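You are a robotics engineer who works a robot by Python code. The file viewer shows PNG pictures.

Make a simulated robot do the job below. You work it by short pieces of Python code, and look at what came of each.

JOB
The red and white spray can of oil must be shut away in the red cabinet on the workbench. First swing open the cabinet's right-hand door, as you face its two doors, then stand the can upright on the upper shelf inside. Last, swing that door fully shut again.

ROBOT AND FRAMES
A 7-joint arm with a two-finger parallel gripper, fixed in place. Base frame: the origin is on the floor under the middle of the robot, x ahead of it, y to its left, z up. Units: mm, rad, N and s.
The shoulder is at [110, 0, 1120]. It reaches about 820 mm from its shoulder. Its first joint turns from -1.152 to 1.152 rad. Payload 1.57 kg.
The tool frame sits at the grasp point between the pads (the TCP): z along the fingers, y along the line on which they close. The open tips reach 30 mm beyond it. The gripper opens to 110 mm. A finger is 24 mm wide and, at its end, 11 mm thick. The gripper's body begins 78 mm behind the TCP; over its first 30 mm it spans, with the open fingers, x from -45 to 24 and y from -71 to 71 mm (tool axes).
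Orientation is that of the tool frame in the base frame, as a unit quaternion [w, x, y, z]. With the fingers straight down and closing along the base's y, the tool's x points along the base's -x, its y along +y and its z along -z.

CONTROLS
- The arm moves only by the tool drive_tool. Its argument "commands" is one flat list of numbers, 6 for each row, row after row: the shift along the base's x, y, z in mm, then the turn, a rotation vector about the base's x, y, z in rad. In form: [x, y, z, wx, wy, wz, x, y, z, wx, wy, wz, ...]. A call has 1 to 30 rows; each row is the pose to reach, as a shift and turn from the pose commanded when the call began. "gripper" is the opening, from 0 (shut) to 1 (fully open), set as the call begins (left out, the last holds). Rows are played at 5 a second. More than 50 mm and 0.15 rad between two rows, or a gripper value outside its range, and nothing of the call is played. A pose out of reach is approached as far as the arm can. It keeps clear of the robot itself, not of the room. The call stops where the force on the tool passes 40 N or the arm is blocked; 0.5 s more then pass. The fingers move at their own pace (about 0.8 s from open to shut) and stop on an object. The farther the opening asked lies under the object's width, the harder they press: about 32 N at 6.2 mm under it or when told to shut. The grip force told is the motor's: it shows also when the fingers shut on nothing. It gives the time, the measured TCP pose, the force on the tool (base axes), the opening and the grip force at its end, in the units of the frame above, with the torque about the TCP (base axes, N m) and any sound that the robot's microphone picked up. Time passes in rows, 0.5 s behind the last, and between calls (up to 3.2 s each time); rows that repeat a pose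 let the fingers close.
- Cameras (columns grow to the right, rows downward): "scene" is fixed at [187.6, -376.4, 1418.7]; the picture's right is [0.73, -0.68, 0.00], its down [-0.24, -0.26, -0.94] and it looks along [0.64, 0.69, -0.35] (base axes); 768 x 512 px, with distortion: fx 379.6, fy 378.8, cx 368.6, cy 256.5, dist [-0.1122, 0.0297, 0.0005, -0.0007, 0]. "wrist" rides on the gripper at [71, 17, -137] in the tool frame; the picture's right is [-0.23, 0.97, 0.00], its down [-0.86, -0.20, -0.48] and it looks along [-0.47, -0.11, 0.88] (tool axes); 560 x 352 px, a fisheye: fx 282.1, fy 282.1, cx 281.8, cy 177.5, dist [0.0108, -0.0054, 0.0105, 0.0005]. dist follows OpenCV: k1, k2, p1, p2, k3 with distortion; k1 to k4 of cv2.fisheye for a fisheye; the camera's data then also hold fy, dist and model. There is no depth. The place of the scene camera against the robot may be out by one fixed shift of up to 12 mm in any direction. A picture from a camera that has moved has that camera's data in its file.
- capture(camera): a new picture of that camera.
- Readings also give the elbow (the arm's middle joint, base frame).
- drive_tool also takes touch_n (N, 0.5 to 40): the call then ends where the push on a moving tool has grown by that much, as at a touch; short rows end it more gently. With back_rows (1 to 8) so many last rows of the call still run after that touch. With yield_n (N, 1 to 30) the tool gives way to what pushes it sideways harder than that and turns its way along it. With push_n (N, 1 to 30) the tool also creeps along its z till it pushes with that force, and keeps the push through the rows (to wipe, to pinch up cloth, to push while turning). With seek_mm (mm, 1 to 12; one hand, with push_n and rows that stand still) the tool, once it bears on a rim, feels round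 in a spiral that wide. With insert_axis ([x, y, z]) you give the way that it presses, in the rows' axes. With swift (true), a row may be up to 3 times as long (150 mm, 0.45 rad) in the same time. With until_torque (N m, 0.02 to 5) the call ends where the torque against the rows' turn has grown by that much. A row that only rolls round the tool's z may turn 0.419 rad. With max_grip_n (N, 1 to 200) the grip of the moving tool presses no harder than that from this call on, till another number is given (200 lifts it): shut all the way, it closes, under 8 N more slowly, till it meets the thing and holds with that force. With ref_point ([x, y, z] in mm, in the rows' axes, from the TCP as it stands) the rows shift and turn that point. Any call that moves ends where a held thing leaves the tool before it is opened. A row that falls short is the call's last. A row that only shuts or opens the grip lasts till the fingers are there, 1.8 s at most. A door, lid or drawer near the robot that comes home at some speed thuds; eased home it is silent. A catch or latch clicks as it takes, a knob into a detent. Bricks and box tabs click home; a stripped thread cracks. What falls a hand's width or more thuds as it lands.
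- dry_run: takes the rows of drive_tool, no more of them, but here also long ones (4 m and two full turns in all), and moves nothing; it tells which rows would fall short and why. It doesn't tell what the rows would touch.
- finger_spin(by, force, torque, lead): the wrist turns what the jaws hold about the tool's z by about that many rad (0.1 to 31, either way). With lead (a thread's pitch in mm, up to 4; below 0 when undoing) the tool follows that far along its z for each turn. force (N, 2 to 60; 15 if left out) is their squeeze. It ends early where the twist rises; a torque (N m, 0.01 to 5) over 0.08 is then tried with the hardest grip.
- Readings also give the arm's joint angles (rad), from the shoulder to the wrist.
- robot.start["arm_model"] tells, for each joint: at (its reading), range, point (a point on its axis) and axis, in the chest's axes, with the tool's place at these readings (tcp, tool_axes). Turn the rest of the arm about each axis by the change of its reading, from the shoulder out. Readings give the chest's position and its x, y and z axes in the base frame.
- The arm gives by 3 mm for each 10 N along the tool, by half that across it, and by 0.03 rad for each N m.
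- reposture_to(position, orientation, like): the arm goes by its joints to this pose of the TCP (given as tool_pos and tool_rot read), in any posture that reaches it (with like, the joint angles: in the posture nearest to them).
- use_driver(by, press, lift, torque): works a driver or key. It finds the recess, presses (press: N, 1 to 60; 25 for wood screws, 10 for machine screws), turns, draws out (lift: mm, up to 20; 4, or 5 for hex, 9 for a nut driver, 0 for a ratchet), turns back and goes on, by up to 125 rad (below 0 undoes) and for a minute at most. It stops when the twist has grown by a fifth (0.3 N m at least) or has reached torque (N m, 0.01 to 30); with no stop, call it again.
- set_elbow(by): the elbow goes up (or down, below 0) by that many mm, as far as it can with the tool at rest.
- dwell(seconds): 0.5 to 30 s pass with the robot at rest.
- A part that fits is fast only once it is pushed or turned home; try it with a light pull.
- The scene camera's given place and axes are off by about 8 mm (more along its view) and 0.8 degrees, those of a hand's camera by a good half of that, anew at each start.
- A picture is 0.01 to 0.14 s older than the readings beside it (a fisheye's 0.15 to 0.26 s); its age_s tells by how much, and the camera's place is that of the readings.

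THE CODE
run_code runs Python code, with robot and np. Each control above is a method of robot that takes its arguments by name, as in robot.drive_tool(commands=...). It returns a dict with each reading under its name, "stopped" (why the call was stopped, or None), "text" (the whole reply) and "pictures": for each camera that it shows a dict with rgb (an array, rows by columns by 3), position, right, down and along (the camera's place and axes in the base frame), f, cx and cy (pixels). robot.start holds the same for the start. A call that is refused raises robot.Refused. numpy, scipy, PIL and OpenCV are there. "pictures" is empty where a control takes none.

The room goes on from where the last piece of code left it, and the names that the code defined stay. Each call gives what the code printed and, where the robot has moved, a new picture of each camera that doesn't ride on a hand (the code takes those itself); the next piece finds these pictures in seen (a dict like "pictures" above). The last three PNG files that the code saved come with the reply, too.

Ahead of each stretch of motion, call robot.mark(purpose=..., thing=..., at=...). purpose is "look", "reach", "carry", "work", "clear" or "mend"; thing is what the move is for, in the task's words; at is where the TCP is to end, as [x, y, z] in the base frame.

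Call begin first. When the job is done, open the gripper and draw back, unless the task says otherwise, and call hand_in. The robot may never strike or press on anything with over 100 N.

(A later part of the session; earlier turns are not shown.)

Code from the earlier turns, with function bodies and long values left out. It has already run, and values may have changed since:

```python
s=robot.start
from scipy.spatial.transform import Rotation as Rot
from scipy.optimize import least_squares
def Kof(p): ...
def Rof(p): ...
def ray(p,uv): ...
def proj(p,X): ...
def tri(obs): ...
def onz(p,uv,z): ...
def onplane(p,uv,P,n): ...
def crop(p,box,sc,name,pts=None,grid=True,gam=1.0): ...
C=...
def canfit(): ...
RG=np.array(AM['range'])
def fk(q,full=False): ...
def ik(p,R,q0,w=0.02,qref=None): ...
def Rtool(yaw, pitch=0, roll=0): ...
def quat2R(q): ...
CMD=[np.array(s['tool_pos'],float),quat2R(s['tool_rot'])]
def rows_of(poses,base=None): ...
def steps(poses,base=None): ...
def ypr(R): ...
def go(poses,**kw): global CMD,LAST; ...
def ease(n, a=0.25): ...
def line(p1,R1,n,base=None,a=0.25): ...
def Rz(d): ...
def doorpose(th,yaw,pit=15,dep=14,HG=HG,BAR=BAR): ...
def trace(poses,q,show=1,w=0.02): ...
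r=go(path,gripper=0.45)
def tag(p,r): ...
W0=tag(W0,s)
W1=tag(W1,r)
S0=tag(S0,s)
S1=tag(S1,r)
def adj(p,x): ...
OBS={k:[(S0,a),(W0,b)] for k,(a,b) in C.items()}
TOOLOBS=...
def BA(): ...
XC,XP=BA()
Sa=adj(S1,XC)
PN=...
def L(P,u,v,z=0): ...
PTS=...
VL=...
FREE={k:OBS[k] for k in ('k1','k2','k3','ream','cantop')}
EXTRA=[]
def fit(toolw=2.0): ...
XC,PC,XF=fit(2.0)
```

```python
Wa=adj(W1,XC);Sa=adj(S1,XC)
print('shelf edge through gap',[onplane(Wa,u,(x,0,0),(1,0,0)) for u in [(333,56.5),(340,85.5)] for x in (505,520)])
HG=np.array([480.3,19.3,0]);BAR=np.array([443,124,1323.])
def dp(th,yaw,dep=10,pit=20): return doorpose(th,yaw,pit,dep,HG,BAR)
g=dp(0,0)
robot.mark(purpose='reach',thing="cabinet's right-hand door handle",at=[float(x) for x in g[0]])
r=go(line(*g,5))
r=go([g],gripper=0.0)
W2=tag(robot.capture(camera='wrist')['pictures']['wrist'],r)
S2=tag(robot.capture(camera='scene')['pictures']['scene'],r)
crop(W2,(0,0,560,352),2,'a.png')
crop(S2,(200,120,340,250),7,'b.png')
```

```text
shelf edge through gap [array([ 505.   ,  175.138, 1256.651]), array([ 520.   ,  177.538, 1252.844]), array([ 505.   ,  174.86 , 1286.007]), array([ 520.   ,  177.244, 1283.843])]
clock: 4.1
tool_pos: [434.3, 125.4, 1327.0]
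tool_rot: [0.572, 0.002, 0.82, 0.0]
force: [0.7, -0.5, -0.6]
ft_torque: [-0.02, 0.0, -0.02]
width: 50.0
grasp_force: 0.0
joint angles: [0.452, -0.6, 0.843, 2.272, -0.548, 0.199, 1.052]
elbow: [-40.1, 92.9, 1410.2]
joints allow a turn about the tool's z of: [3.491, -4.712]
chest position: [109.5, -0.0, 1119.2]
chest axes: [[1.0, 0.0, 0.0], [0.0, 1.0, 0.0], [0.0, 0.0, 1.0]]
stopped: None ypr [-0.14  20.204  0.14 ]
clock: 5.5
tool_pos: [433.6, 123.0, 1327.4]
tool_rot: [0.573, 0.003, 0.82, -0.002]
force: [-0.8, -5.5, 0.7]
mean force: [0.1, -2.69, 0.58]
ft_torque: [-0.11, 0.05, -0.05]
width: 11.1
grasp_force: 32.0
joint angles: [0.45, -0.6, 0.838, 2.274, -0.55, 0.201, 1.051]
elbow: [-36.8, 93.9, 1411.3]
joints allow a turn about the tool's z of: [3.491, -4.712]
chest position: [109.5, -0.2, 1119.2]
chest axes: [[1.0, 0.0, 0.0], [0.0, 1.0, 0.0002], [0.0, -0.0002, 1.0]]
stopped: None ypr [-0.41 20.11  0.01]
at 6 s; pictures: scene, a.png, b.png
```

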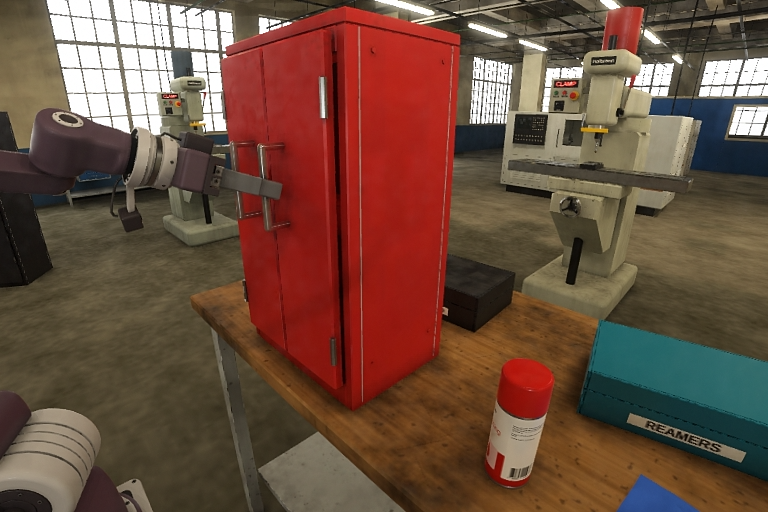

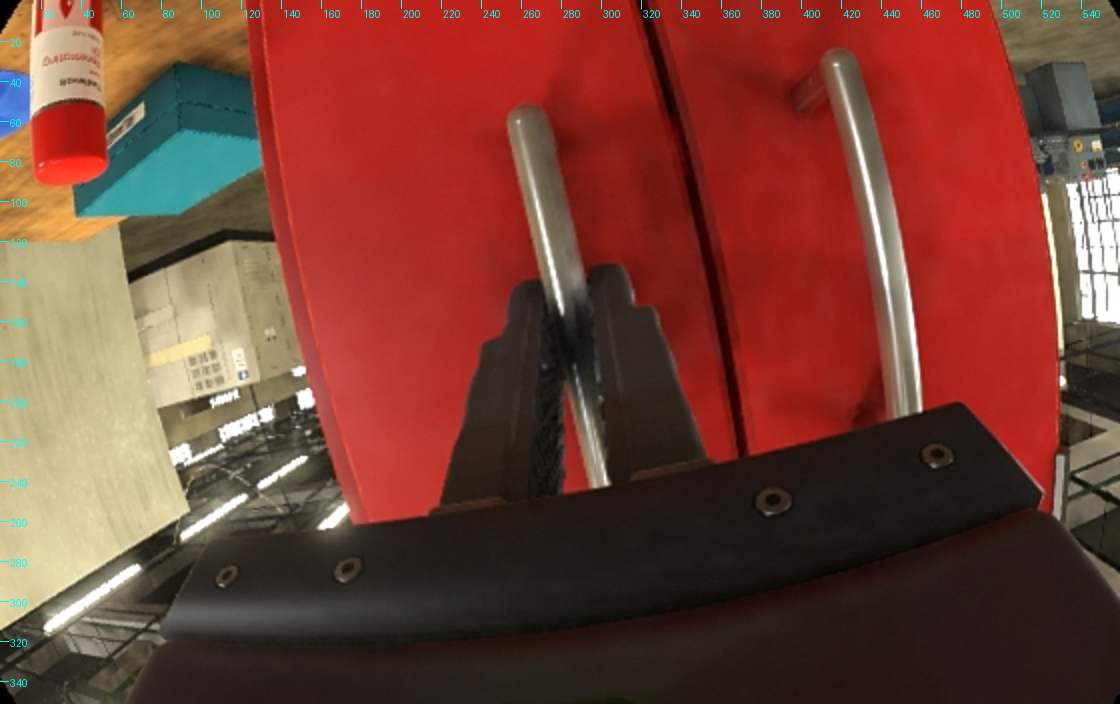

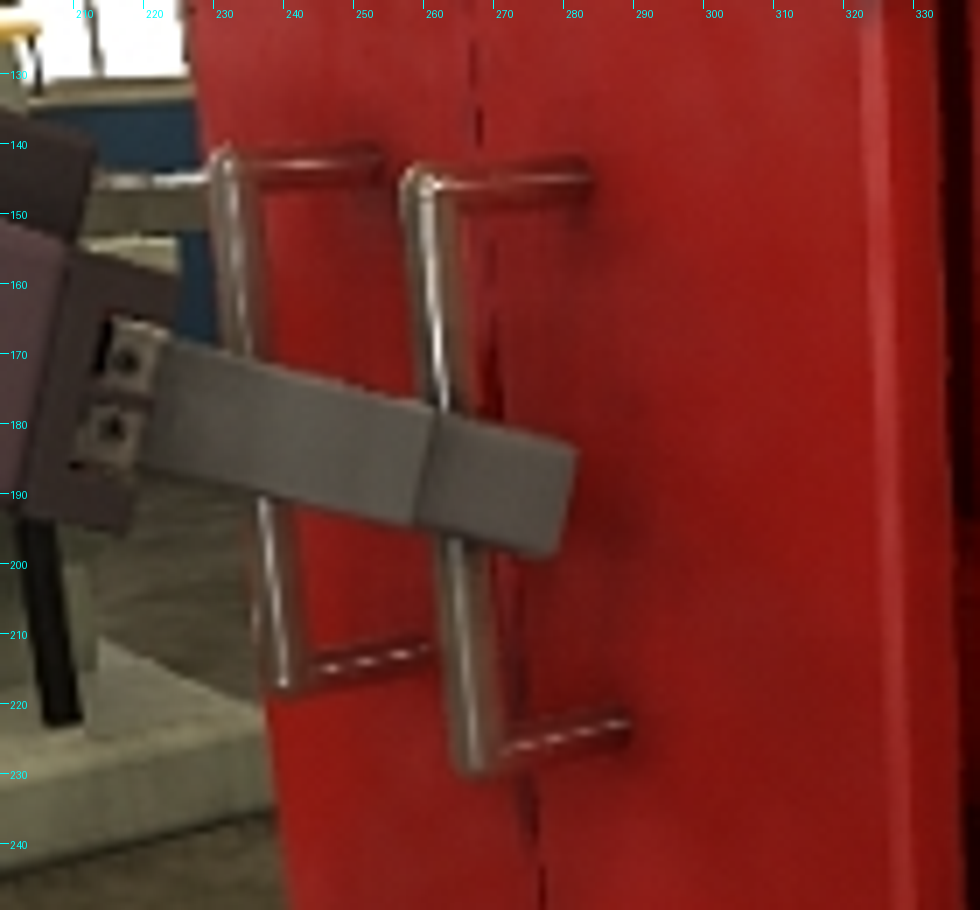

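```python
Sa=adj(S2,XC)
print(proj(Sa,[S2['tp']+S2['tR']@np.array(t) for t in [(-12,-16,29.5),(12,-16,29.5)]]))
HG=np.array([480.2,18.3,0]);BAR=np.array([443,122.7,1323.])
def yawof(th): return th*60/110
ths=85*ease(18,0.3)
path=[dp(t,yawof(t)) for t in ths];print(ths,steps(path).max(0))
print(robot.dry_run(commands=rows_of(path+[dp(t,yawof(t)) for t in (95,105,115)]))['text'])
robot.mark(purpose='work',thing="cabinet's right-hand door",at=[float(x) for x in dp(110,60)[0]])
r=go(path)
W3=tag(robot.capture(camera='wrist')['pictures']['wrist'],r)
S3=tag(robot.capture(camera='scene')['pictures']['scene'],r)
crop(W3,(0,0,560,352),2,'a.png')
crop(S3,(140,0,400,420),3,'b.png',gam=0.7)
```

```text
[[282.434 183.839]
 [278.674 199.586]]
[ 1.468  4.052  7.752 12.569 18.407 24.436 30.465 36.494 42.523 48.552 54.581 60.61  66.639 72.471 77.278 80.968 83.542 85.   ] [12.066  0.057]
every row is in reach
clock: 9.5
tool_pos: [366.9, -14.7, 1327.8]
tool_rot: [0.525, -0.326, 0.752, 0.228]
force: [0.4, 1.2, 0.6]
ft_torque: [0.01, 0.04, 0.09]
width: 11.2
grasp_force: 32.2
joint angles: [-1.126, -1.059, -0.545, 2.117, -0.25, 0.77, -0.257]
elbow: [3.0, -258.2, 1305.6]
joints allow a turn about the tool's z of: [4.538, -2.618]
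chest position: [109.6, 0.1, 1119.2]
chest axes: [[1.0, 0.0, -0.0001], [0.0, 1.0, -0.0001], [0.0001, 0.0001, 1.0]]
stopped: None ypr [46.912 20.144  0.037]
at 10 s; pictures: scene, a.png, b.png
```

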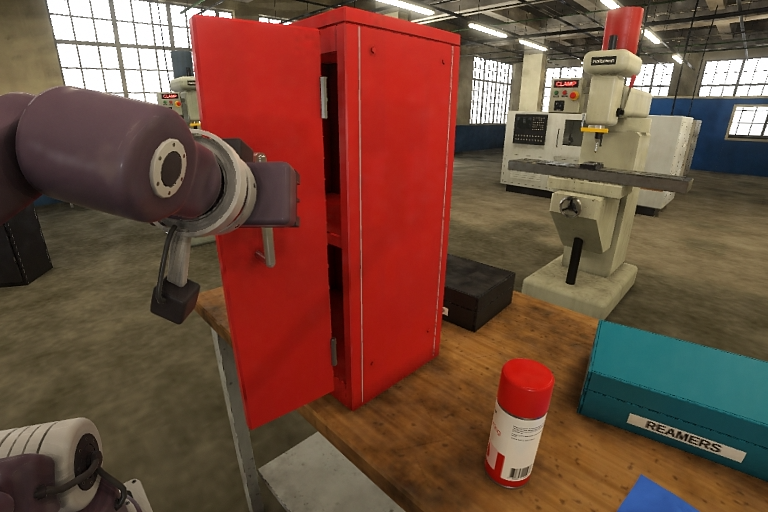

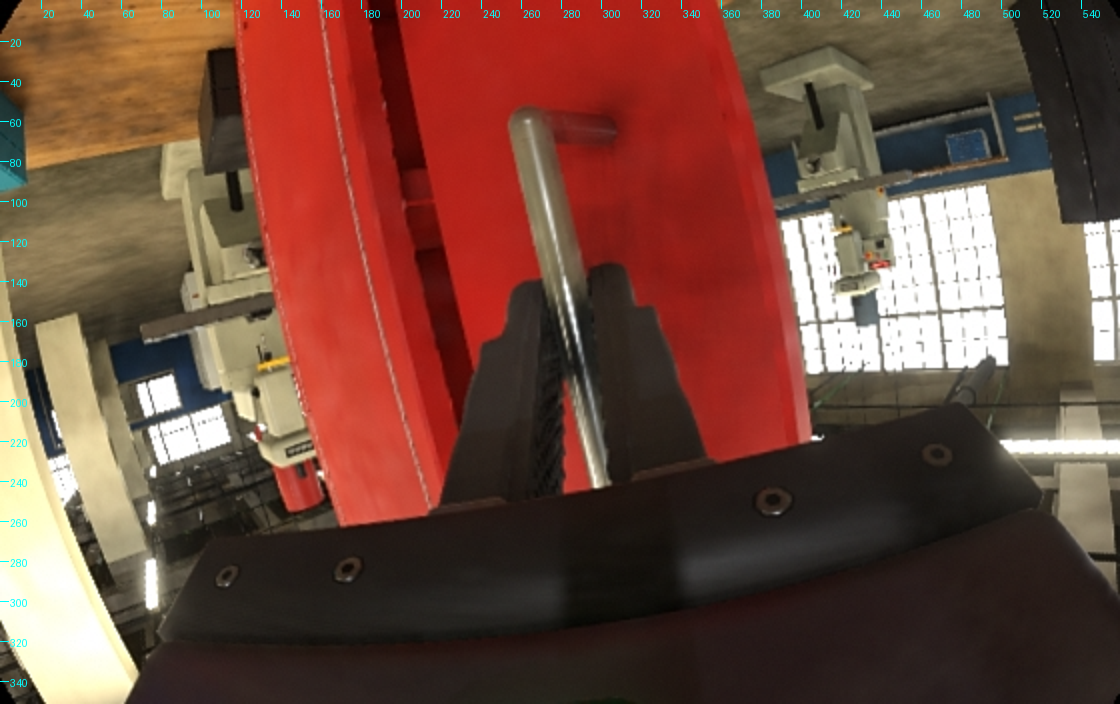

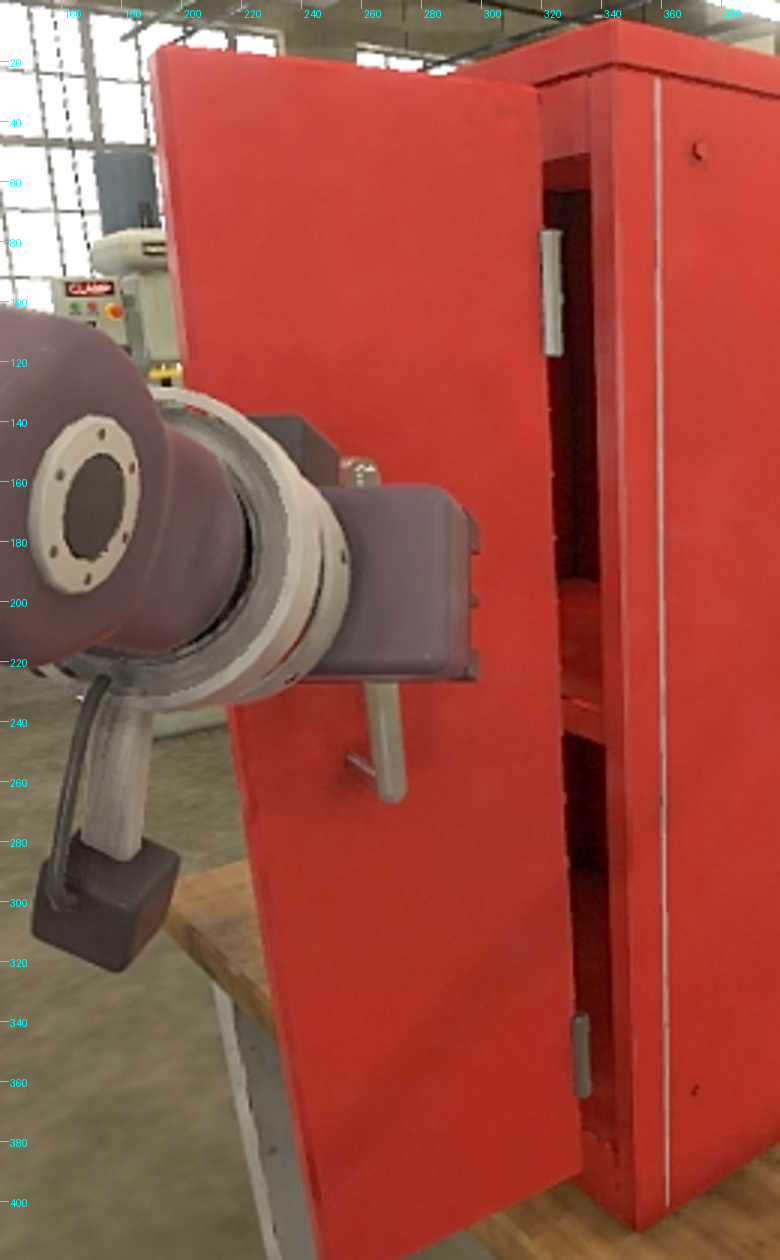

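```python
ths=np.linspace(85,112,10)[1:]
path=[dp(t,yawof(t)) for t in ths]
r=go(path,touch_n=7)
W4=tag(robot.capture(camera='wrist')['pictures']['wrist'],r)
S4=tag(robot.capture(camera='scene')['pictures']['scene'],r)
b=W4['tp']+10*W4['tR'][:,2]
def ang(b):
    a=b[:2]-HG[:2];c=BAR[:2]-HG[:2];return np.degrees(np.arctan2(c[0]*a[1]-c[1]*a[0],c@a)),np.linalg.norm(a),np.linalg.norm(c)
print(b,ang(b))
crop(W4,(0,0,560,352),2,'a.png')
crop(S4,(280,160,400,320),8,'b.png',gam=0.6)
crop(W3,(160,40,280,200),8,'c.png',gam=0.6)
```

```text
clock: 11.9
tool_pos: [382.2, -51.1, 1326.7]
tool_rot: [0.503, -0.393, 0.719, 0.275]
force: [0.2, -0.9, 2.0]
ft_torque: [0.07, -0.06, -0.08]
width: 11.6
grasp_force: 32.0
joint angles: [-1.112, -0.864, -0.929, 1.791, 0.248, 1.061, -0.962]
elbow: [21.3, -232.2, 1347.9]
joints allow a turn about the tool's z of: [4.712, -1.92]
chest position: [109.5, -0.0, 1119.2]
chest axes: [[1.0, 0.0, 0.0], [0.0, 1.0, 0.0], [0.0, 0.0, 1.0]]
stopped in row 8: the force on the tool changed by as much as was asked; the commanded pose now lies on the row's line, as far along as the tool got
stopped: stopped in row 8: the force on the tool changed by as much as was asked; the commanded pose now lies on the row's line, as far along as the tool got ypr [57.327 20.045  0.006]
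[ 387.271  -43.192 1323.272] (np.float64(103.88112343989951), np.float64(111.43168571494274), np.float64(110.82959893458064))
at 12 s; pictures: scene, a.png, b.png, c.png
```

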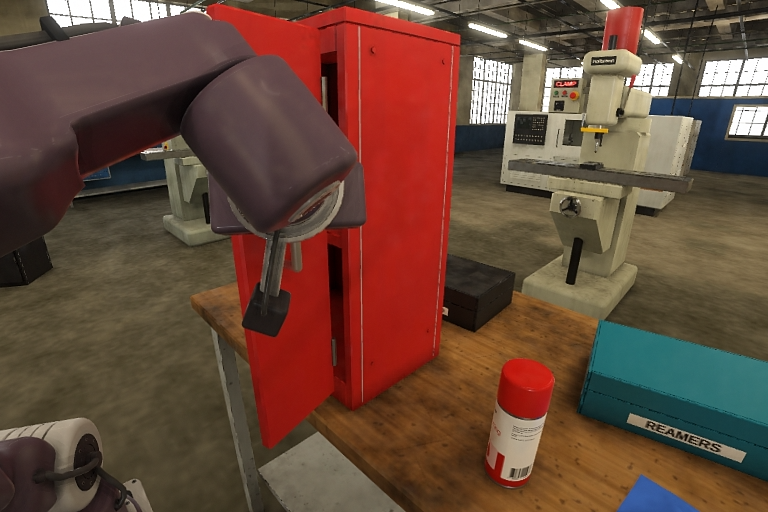

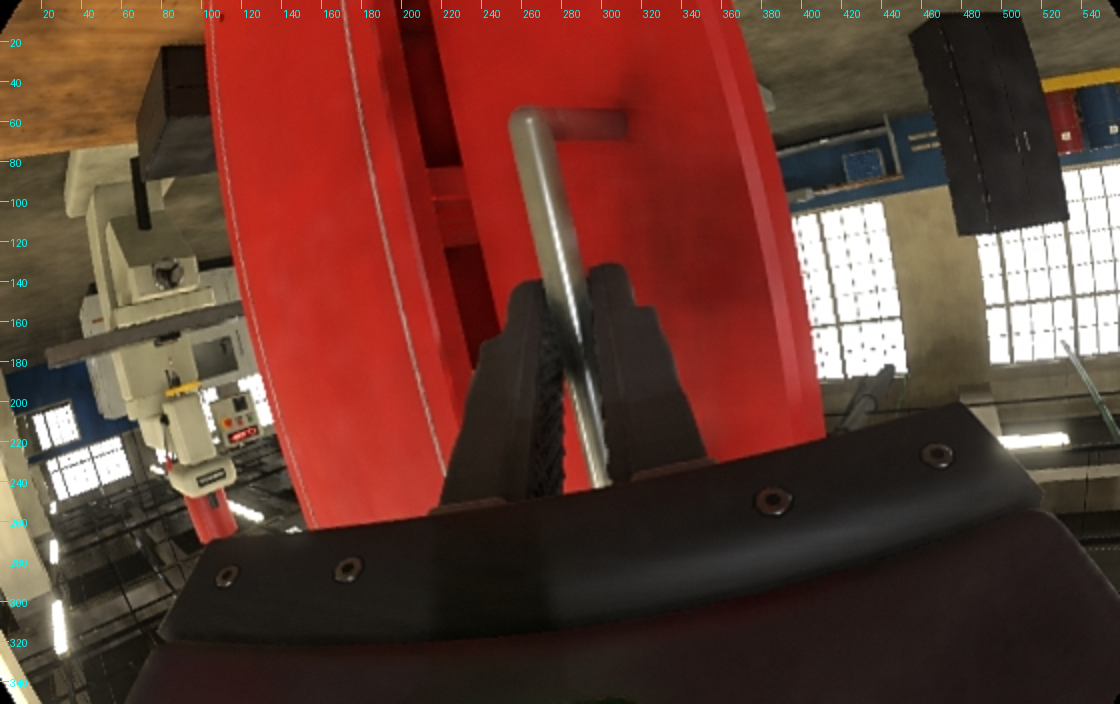

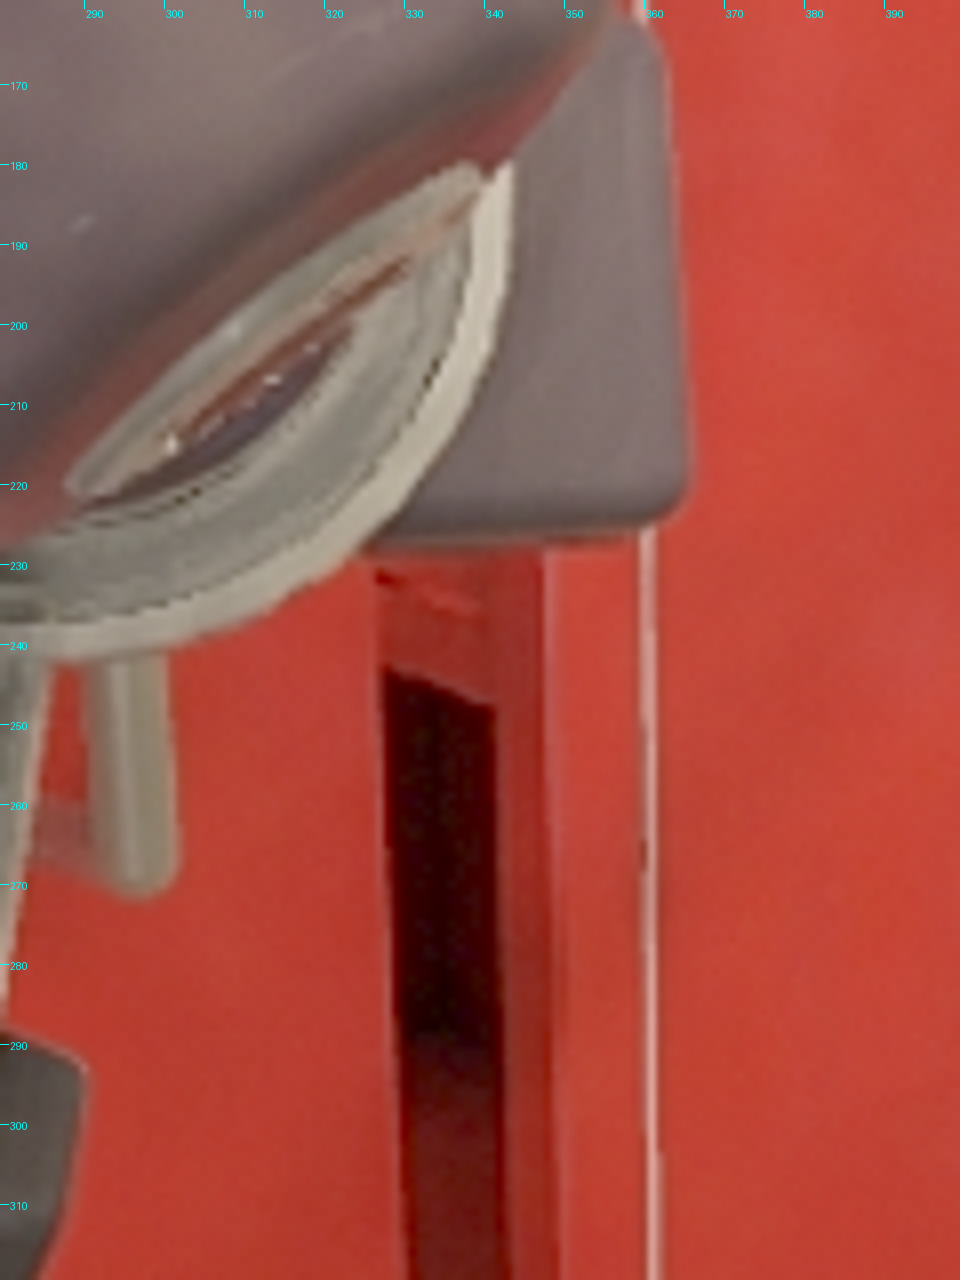

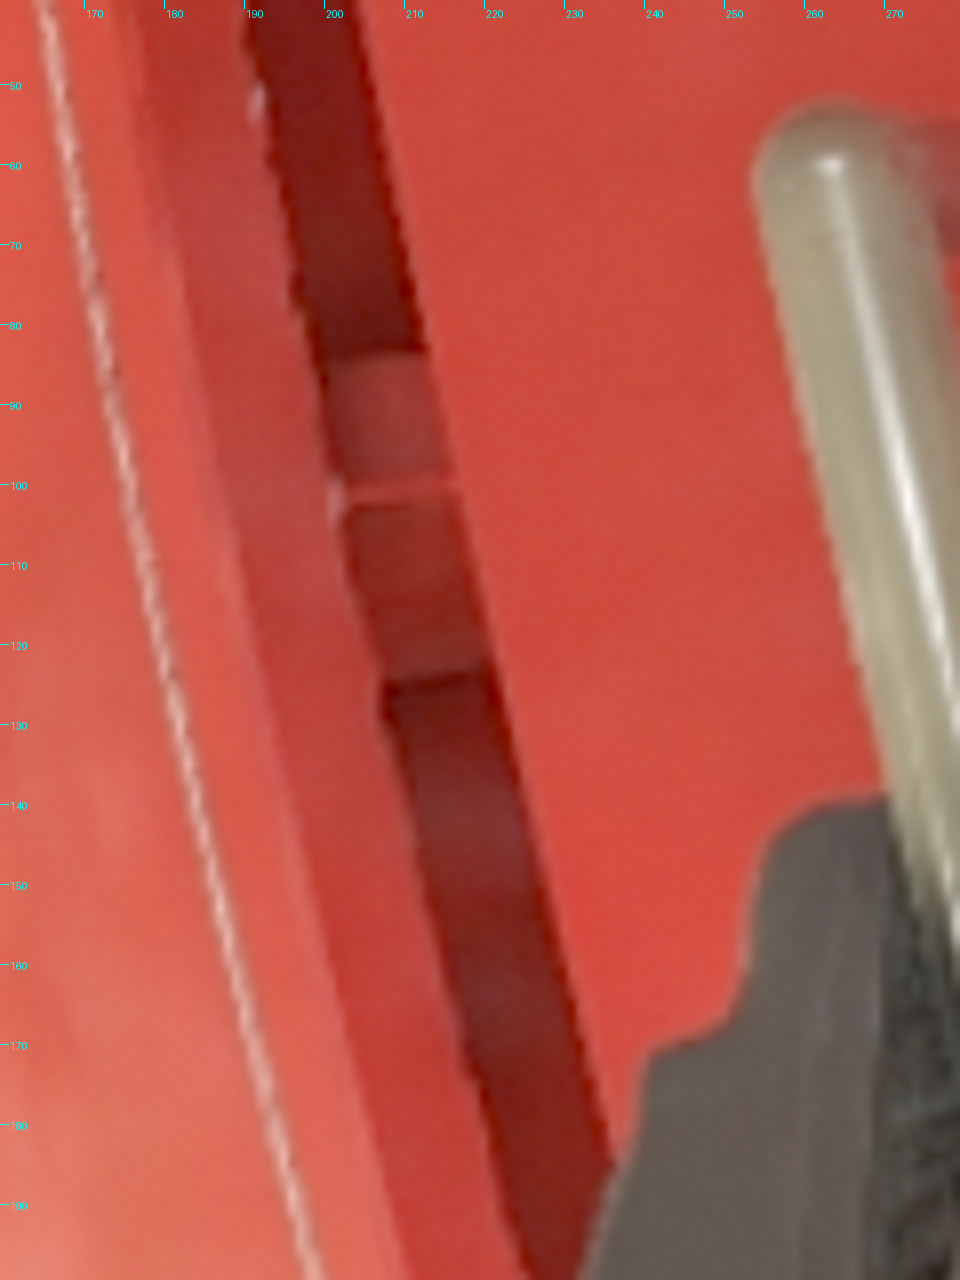

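```python
def xzfit(obs):
    A=[];b=[]
    for p,uv in obs:
        a=adj(p,XC);d=ray(a,uv);o=a['position'];n=np.array([-d[2],d[0]]);n/=np.linalg.norm(n);A.append(n);b.append(n@o[[0,2]])
    A=np.array(A);b=np.array(b);x=np.linalg.lstsq(A,b,rcond=None)[0];return x,A@x-b
print('lip bottom',xzfit([(W1,(333,56.5)),(W3,(206,83.7)),(W4,(221,83)),(S4,(334,245))]))
print('lip top',xzfit([(W3,(209,100.7)),(W4,(224,98.5)),(S4,(333,233.5))]))
for p,uv in [(W1,(340,85.5)),(W3,(214,124.3)),(W4,(231,122)),(S3,(332,193))]: print([onz(adj(p,XC),uv,z) for z in (1272,1275)])
print('frame top',onplane(adj(S3,XC),(328,52),(502,0,0),(1,0,0)),'frame inner edge',onplane(adj(S3,XC),(339,180),(502,0,0),(1,0,0)))
for u in [(208,5),(193,16),(270,448),(260,440)]:
    print(u,onz(adj(S4,XC),u,PC['zd1'] if u[1]<100 else PC['zd0']))
crop(W1,(20,0,100,100),10,'a.png')
crop(W2,(0,0,80,100),10,'b.png')
crop(S3,(305,30,365,300),5,'c.png',gam=0.5)
```

```text
lip bottom (array([ 483.286, 1248.772]), array([-12.978,  10.35 ,   5.886,  -3.348]))
lip top (array([ 531.631, 1244.703]), array([ 0.759, -0.856,  0.1  ]))
[array([ 602.095,  190.294, 1272.   ]), array([ 581.3  ,  186.988, 1275.   ])]
[array([ 528.466,   38.934, 1272.   ]), array([ 504.519,   25.385, 1275.   ])]
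[array([ 549.138,   74.649, 1272.   ]), array([ 527.035,   53.853, 1275.   ])]
[array([ 650.705,  230.157, 1272.   ]), array([ 641.352,  217.878, 1275.   ])]
frame top [ 502.      34.901 1503.652] frame inner edge [ 502.      18.316 1340.024]
(208, 5) [ 335.225   -2.25  1526.563]
(193, 16) [ 337.448   45.146 1526.563]
(270, 448) [338.605 -15.323 994.39 ]
(260, 440) [335.085   6.798 994.39 ]
at 12 s; pictures: a.png, b.png, c.png
```

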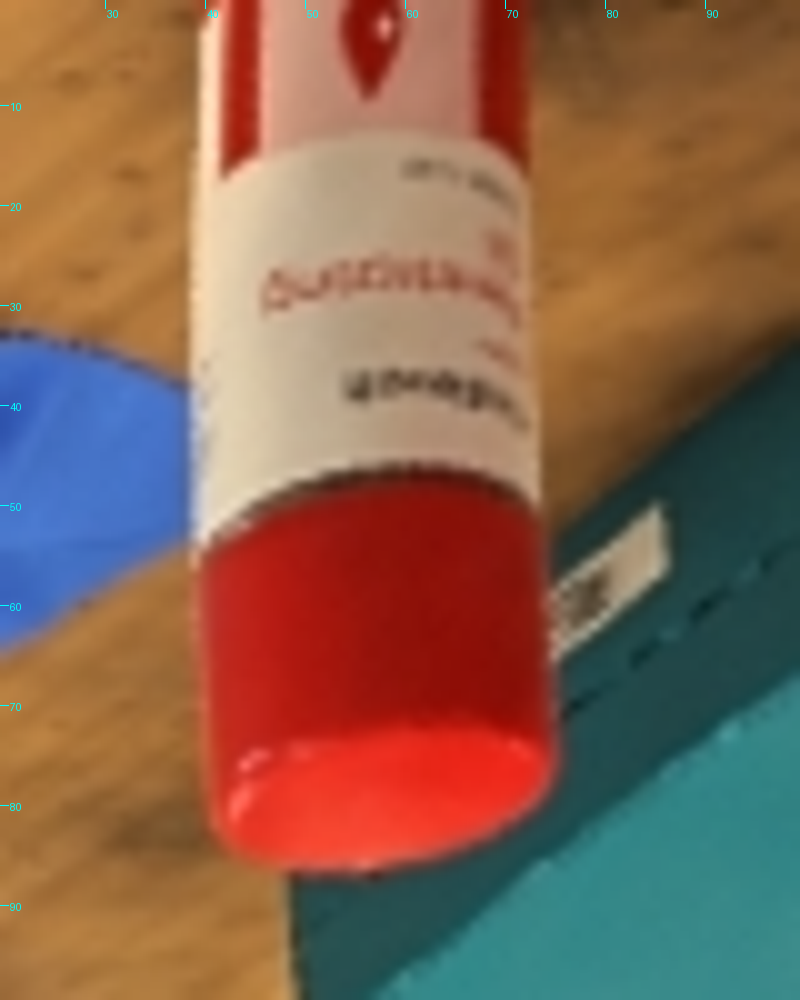

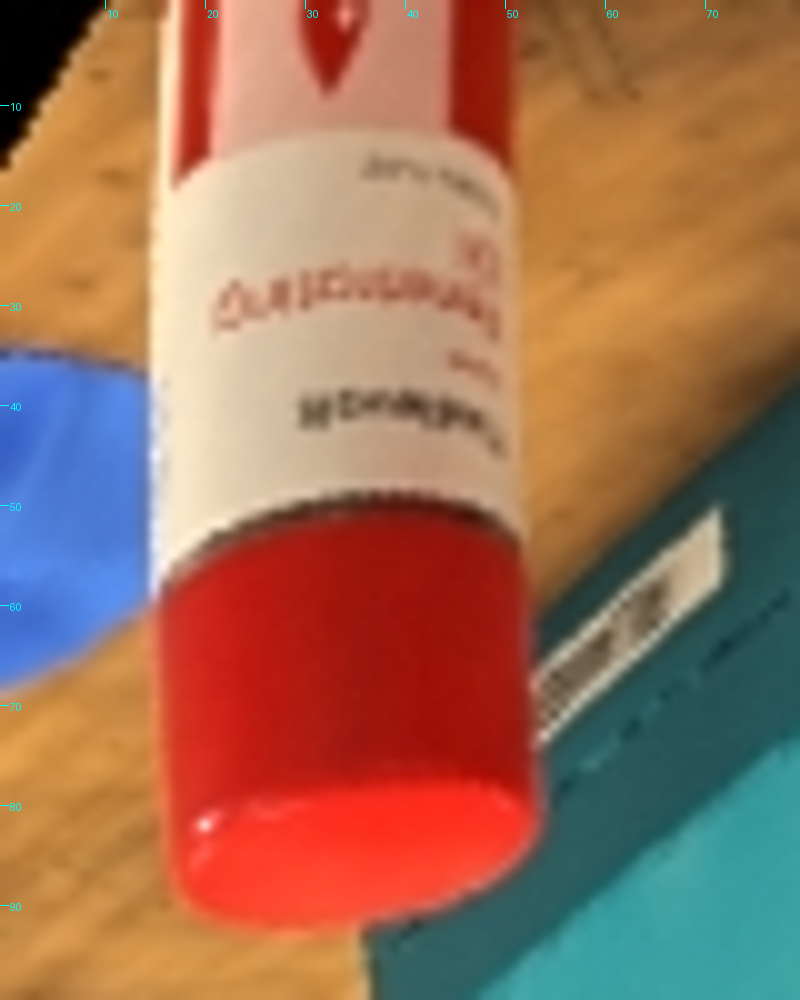

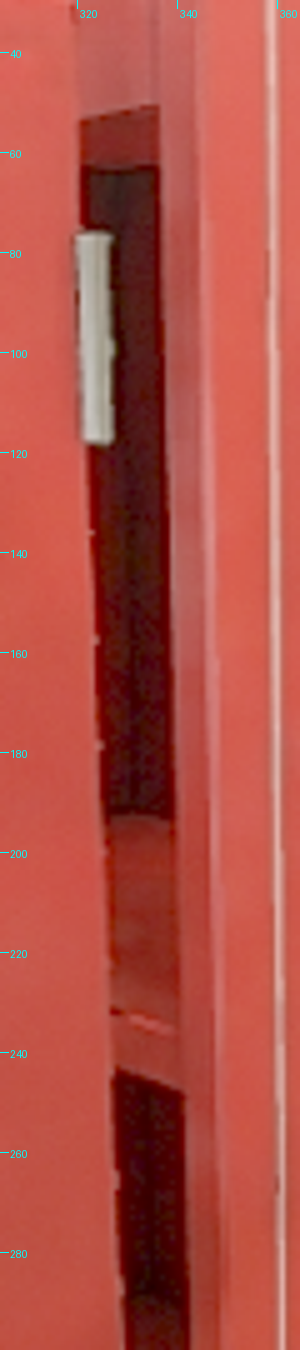

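```python
SIL=[(S0,[(501.5,368),(496.5,397),(484.5,463),(554,379),(546.5,412),(529.5,474)]),
(W1,[(39.5,10),(38.7,35),(39.3,60),(40.3,76),(72.5,10),(73.2,35),(74.3,60),(75.2,75)]),
(W2,[(15.3,10),(14.3,35),(15,60),(16.3,82),(51,10),(51.3,35),(52.3,60),(53.7,80)]),(W0,[(212,211),(200.5,244),(196,258)])]
def silfit(SIL,x0=(585,-245,32)):
    def res(v):
        r=[]
        for p,us in SIL:
            a=adj(p,XC)
            for u in us:
                d=ray(a,u)[:2];d/=np.linalg.norm(d);w=v[:2]-a['position'][:2];r.append(abs(d[0]*w[1]-d[1]*w[0])-v[2])
        return r
    o=least_squares(res,x0);print(o.x,np.round(o.fun,1));return o.x
CAN=silfit(SIL)
print(onz(adj(S3,XC),(330,192),1246),onz(adj(W1,XC),(340,85.5),1246))
from scipy.interpolate import CubicSpline,PchipInterpolator
def spline(keys,n=None,vmax=30,wmax=0.11,a=0.22):
    # keys: list of (x,y,z,yaw,pitch); starts from the commanded pose
    y=ypr(CMD[1]);K=np.array([list(CMD[0])+[y[0],y[1]]]+[list(k) for k in keys],float)
    wt=np.array([1,1,1,4.5,4.5]);t=np.r_[0,np.cumsum(np.linalg.norm(np.diff(K,axis=0)*wt,axis=1))]
    f=PchipInterpolator(t,K) if len(K)>2 else (lambda u:K[0]+np.outer(u/t[-1],K[1]-K[0]))
    tt=np.linspace(0,t[-1],1000);D=f(tt);dd=np.diff(D,axis=0)
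    cost=np.r_[0,np.cumsum(np.hypot(np.linalg.norm(dd[:,:3],axis=1)/vmax,np.radians(np.linalg.norm(dd[:,3:],axis=1))/wmax))]
    n=n or int(np.ceil(cost[-1]/(1-0.75*a)))
    V=f(np.interp(ease(n,a)*cost[-1],cost,tt))
    return [(v[:3],Rtool(v[3],v[4])) for v in V]
Qn=np.array(r['joint angles'])
path=spline([(356,-92,1329,55,20),(365,-140,1300,22,18),(430,-215,1150,3,13),(490,-245,1052,0,10)],vmax=36,wmax=0.13)
print(len(path),steps(path).max(0))
trace(path,Qn,1)
print(robot.dry_run(commands=rows_of(path))['text'])
```

```text
[ 583.656 -245.52    32.298] [-0.8 -0.9 -1.2 -0.3  0.5 -0.4 -3.8 -2.5 -2.2 -2.2  3.4  3.3  2.3  1.5  3.3  3.7  2.8  2.2 -3.  -2.6 -2.5 -2.6  0.7  0.5  0.8]
[ 736.034  350.097 1246.   ] [ 782.318  218.942 1246.   ]
19 [33.662  0.121]
[ 377.  -59. 1327.] [-1.1  -0.88 -0.93  1.78  0.24  1.09 -0.96] 0.0 0.0 el [  16. -231. 1347.] wr [ 256. -246. 1409.]
[ 366.  -73. 1328.] [-1.07 -0.9  -0.93  1.76  0.23  1.14 -0.96] 0.0 0.0 el [   7. -232. 1342.] wr [ 244. -259. 1410.]
[ 356.  -94. 1329.] [-1.03 -0.92 -0.93  1.73  0.21  1.18 -0.95] 0.0 0.0 el [  -6. -232. 1336.] wr [ 227. -275. 1410.]
[ 357. -109. 1326.] [-0.95 -0.91 -0.93  1.76  0.21  1.12 -0.94] 0.0 0.0 el [ -22. -221. 1338.] wr [ 210. -276. 1406.]
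[ 358. -117. 1322.] [-0.85 -0.9  -0.9   1.83  0.22  1.02 -0.93] 0.0 0.0 el [ -41. -204. 1342.] wr [ 192. -266. 1401.]
[ 360. -123. 1316.] [-0.75 -0.88 -0.88  1.91  0.24  0.91 -0.93] 0.0 0.0 el [ -58. -184. 1348.] wr [ 176. -252. 1393.]
[ 362. -130. 1309.] [-0.65 -0.86 -0.85  2.    0.26  0.79 -0.92] 0.0 0.0 el [ -71. -163. 1353.] wr [ 164. -236. 1385.]
[ 365. -141. 1299.] [-0.58 -0.84 -0.84  2.07  0.28  0.67 -0.92] 0.0 0.0 el [ -79. -146. 1358.] wr [ 156. -224. 1373.]
[ 372. -155. 1281.] [-0.56 -0.83 -0.87  2.15  0.28  0.53 -0.95] 0.0 0.0 el [ -81. -144. 1358.] wr [ 155. -220. 1351.]
[ 381. -168. 1258.] [-0.59 -0.84 -0.93  2.23  0.29  0.38 -0.99] 0.0 0.0 el [ -77. -152. 1356.] wr [ 160. -219. 1325.]
[ 392. -181. 1232.] [-0.66 -0.86 -1.02  2.31  0.28  0.23 -1.03] 0.0 0.0 el [ -70. -168. 1350.] wr [ 167. -219. 1296.]
[ 404. -193. 1205.] [-0.75 -0.89 -1.12  2.37  0.26  0.07 -1.08] 0.0 0.0 el [ -59. -191. 1341.] wr [ 176. -220. 1266.]
[ 416. -204. 1178.] [-0.86 -0.94 -1.24  2.42  0.24 -0.08 -1.13] 0.0 0.0 el [ -44. -219. 1326.] wr [ 187. -223. 1235.]
[ 430. -215. 1150.] [-0.98 -1.01 -1.36  2.45  0.2  -0.21 -1.19] 0.0 0.0 el [ -26. -248. 1304.] wr [ 200. -227. 1203.]
[ 446. -225. 1121.] [-1.08 -1.09 -1.47  2.45  0.15 -0.32 -1.25] 0.0 0.0 el [  -7. -275. 1277.] wr [ 214. -232. 1171.]
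[ 462. -234. 1094.] [-1.12 -1.39 -1.45  2.31  0.76 -0.31 -2.09] 8.4 0.012 el [ -11. -309. 1182.] wr [ 221. -241. 1140.]
[ 476. -239. 1074.] [-1.12 -1.47 -1.5   2.28  0.71 -0.28 -2.14] 20.9 0.026 el [ -13. -312. 1156.] wr [ 222. -250. 1117.]
[ 485. -243. 1059.] [-1.12 -1.47 -1.55  2.29  0.54 -0.26 -1.99] 30.6 0.031 el [ -13. -312. 1155.] wr [ 222. -256. 1102.]
[ 490. -245. 1052.] [-1.12 -1.47 -1.58  2.29  0.45 -0.25 -1.91] 36.0 0.034 el [ -13. -313. 1154.] wr [ 221. -259. 1095.]
every row is in reach
at 12 s; pictures: scene
```

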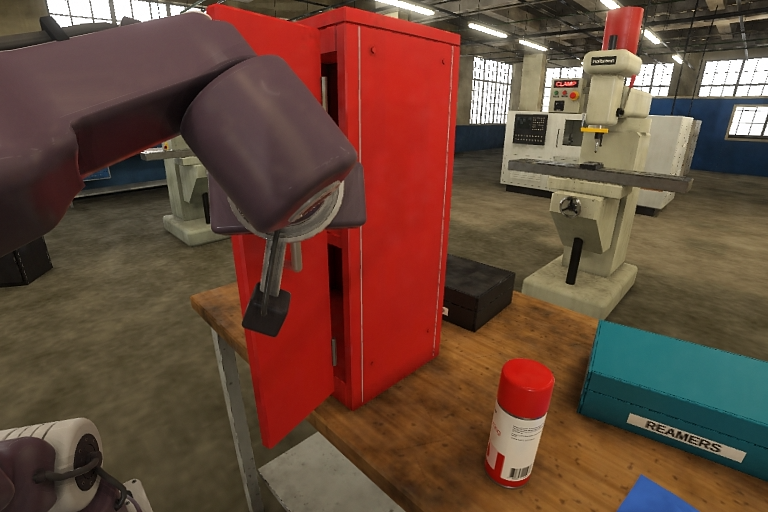

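```python
def dr(keys,**kw):
    p=spline(keys,**kw);t=robot.dry_run(commands=rows_of(p))['text'];print(len(p),t[:600]);return p
_=dr([(380,-120,1327,57,20),(430,-140,1050,57,15)],vmax=36,wmax=0.13)
_=dr([(400,-150,1327,57,20),(560,-250,1200,20,15),(600,-250,1050,0,10)],vmax=40,wmax=0.13)
_=dr([(356,-92,1329,55,20),(365,-140,1300,22,18),(430,-215,1150,3,13),(490,-245,1052,0,10),(574,-245,1037,0,10)],vmax=36,wmax=0.13)
# null space at the pre-grasp pose
def nullscan(p,R,n=60):
    rng=np.random.default_rng(0);S=[]
    for i in range(n):
        q0=rng.uniform(RG[:,0],RG[:,1]);q,e,er=ik(np.array(p,float),R,q0,w=0.002)
        if e<0.5 and er<0.005: S.append(q)
    S=sorted(S,key=lambda q:(np.sign(q[5]),q[0]))
    for q in S: print(np.round(q,2),np.round(fk(q,True)[2][3]))
nullscan((490,-245,1052),Rtool(0,10))
```

```text
12 would fall short: row 4, 5, 6, 7, 8, 9, 10, 11, 12 (row 4: joint 1 at its end (1 is at the shoulder); short by 34.0 mm and 0.017 rad; another posture of the arm reaches the last pose)
19 would fall short: row 3, 4, 5, 6, 7, 8, 9, 10, 11, 12, 13, 14, 15, 16, 17, 18, 19 (row 3: joint 1 at its end (1 is at the shoulder); short by 4.0 mm and 0.0 rad; another posture of the arm reaches the last pose)
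22 every row is in reach
[ 0.37  1.01 -0.76  2.5  -0.87 -2.01  0.24] [ 378. -125. 1280.]
[ 0.37  1.01 -0.76  2.5  -0.87 -2.01  0.24] [ 378. -125. 1280.]
[ 0.38  1.01 -0.74  2.5  -0.88 -2.    0.23] [ 376. -127. 1282.]
[ 0.67  0.82 -0.35  2.51 -0.93 -1.69  0.03] [ 312. -170. 1329.]
[ 0.71  0.81 -0.28  2.51 -0.93 -1.65  0.  ] [ 302. -177. 1333.]
[ 0.72  0.81 -0.28  2.51 -0.93 -1.65 -0.  ] [ 301. -177. 1333.]
[ 0.75  0.8  -0.24  2.51 -0.93 -1.62 -0.01] [ 295. -181. 1335.]
[ 0.79  0.79 -0.18  2.51 -0.93 -1.59 -0.04] [ 287. -186. 1338.]
[ 0.8   0.79 -0.17  2.51 -0.93 -1.58 -0.04] [ 285. -188. 1338.]
[ 0.93  0.77 -0.01  2.5  -0.92 -1.48 -0.1 ] [ 261. -202. 1343.]
[ 1.03  0.76  0.13  2.5  -0.91 -1.4  -0.15] [ 242. -214. 1344.]
[ 1.12  0.77  0.24  2.5  -0.89 -1.33 -0.19] [ 226. -224. 1344.]
[ 1.12  0.77  0.24  2.5  -0.89 -1.33 -0.19] [ 226. -224. 1344.]
[ 1.12  0.77  0.24  2.5  -0.89 -1.33 -0.19] [ 226. -224. 1344.]
[ 1.12  0.77  0.24  2.5  -0.89 -1.33 -0.19] [ 226. -224. 1344.]
[ 1.12  0.77  0.24  2.5  -0.89 -1.33 -0.19] [ 226. -224. 1344.]
[ 1.12  0.77  0.24  2.5  -0.89 -1.33 -0.19] [ 226. -224. 1344.]
[ 1.12  0.77  0.24  2.5  -0.89 -1.33 -0.19] [ 226. -224. 1344.]
[ 0.38  1.05 -1.03  2.2   2.24  2.01 -2.52] [ 378. -133. 1275.]
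[ 0.38  1.05 -1.03  2.2   2.24  2.01 -2.52] [ 378. -133. 1275.]
[ 0.38  1.05 -1.03  2.2   2.24  2.01 -2.52] [ 378. -133. 1275.]
[ 0.55  0.92 -0.76  2.19  2.14  1.81 -2.69] [ 338. -161. 1309.]
[ 0.66  0.86 -0.59  2.19  2.1   1.69 -2.77] [ 313. -177. 1322.]
[ 0.82  0.81 -0.37  2.18  2.05  1.55 -2.86] [ 281. -198. 1332.]
[ 1.12  0.8   0.02  2.18  2.01  1.31 -2.99] [ 224. -233. 1335.]
[ 1.12  0.8   0.02  2.18  2.01  1.31 -2.99] [ 224. -233. 1335.]
[ 1.12  0.8   0.02  2.18  2.01  1.31 -2.99] [ 224. -233. 1335.]
at 12 s; pictures: scene
```

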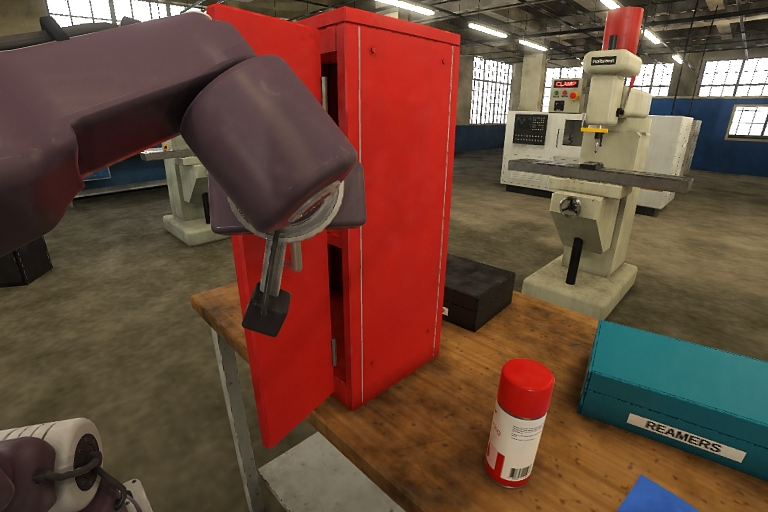

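```python
GOPEN=[CMD[0].copy(),CMD[1].copy()]
y=ypr(CMD[1]);ax=Rz(y[0])@np.array([1,0,0])
back=CMD[0]-48*ax+[0,0,3]
robot.mark(purpose='clear',thing="cabinet's right-hand door handle",at=[float(x) for x in back])
r=go([tuple(CMD)],gripper=0.27)
r=go(spline([(*back,y[0]-2,20)],n=4))
path=spline([(365,-140,1300,22,18),(430,-215,1150,3,13),(492,-245.5,1052,0,10)],vmax=34,wmax=0.12)
t=robot.dry_run(commands=rows_of(path))['text'];print(len(path),steps(path).max(0),t)
if 'every row' in t:
    robot.mark(purpose='reach',thing='red and white spray can of oil',at=[574,-245.5,1037])
    r=go(path,gripper=0.9)
W5=tag(robot.capture(camera='wrist')['pictures']['wrist'],r)
S5=tag(robot.capture(camera='scene')['pictures']['scene'],r)
crop(W5,(0,0,560,352),3,'a.png')
```

```text
clock: 12.6
tool_pos: [382.5, -49.5, 1326.5]
tool_rot: [0.502, -0.396, 0.717, 0.277]
force: [-0.2, 0.6, 0.4]
mean force: [-0.23, -0.63, 1.48]
ft_torque: [0.01, -0.03, -0.03]
width: 29.6
grasp_force: 0.1
joint angles: [-1.108, -0.848, -0.948, 1.787, 0.276, 1.07, -0.993]
elbow: [22.3, -225.9, 1356.5]
joints allow a turn about the tool's z of: [4.712, -1.92]
chest position: [109.5, -0.0, 1119.2]
chest axes: [[1.0, 0.0, 0.0], [0.0, 1.0, 0.0], [0.0, 0.0, 1.0]]
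stopped: None ypr [57.802 20.017 -0.022]
clock: 13.9
tool_pos: [356.0, -90.7, 1329.6]
tool_rot: [0.508, -0.383, 0.724, 0.268]
force: [0.5, 0.6, 0.3]
ft_torque: [0.03, 0.01, -0.02]
width: 29.6
grasp_force: 0.1
joint angles: [-0.986, -0.833, -1.016, 1.703, 0.346, 1.234, -1.093]
elbow: [-4.2, -211.4, 1358.2]
joints allow a turn about the tool's z of: [4.712, -2.094]
chest position: [109.5, -0.0, 1119.2]
chest axes: [[1.0, 0.0, 0.0], [0.0, 1.0, 0.0], [0.0, 0.0, 1.0]]
stopped: None ypr [55.693 19.921 -0.065]
18 [32.682  0.112] every row is in reach
clock: 18.8
tool_pos: [491.7, -243.3, 1051.9]
tool_rot: [0.641, -0.005, 0.767, 0.001]
force: [-0.1, 0.3, 0.9]
ft_torque: [0.02, 0.01, 0.05]
width: 99.0
grasp_force: 0.1
joint angles: [0.532, 0.925, -0.78, 2.185, 2.142, 1.815, -2.681]
elbow: [343.2, -158.0, 1304.1]
joints allow a turn about the tool's z of: [5.934, -0.349]
chest position: [109.5, -0.0, 1119.2]
chest axes: [[1.0, 0.0, 0.0], [0.0, 1.0, 0.0], [0.0, 0.0, 1.0]]
stopped: None ypr [ 0.463 10.229 -0.284]
at 19 s; pictures: scene, a.png
```

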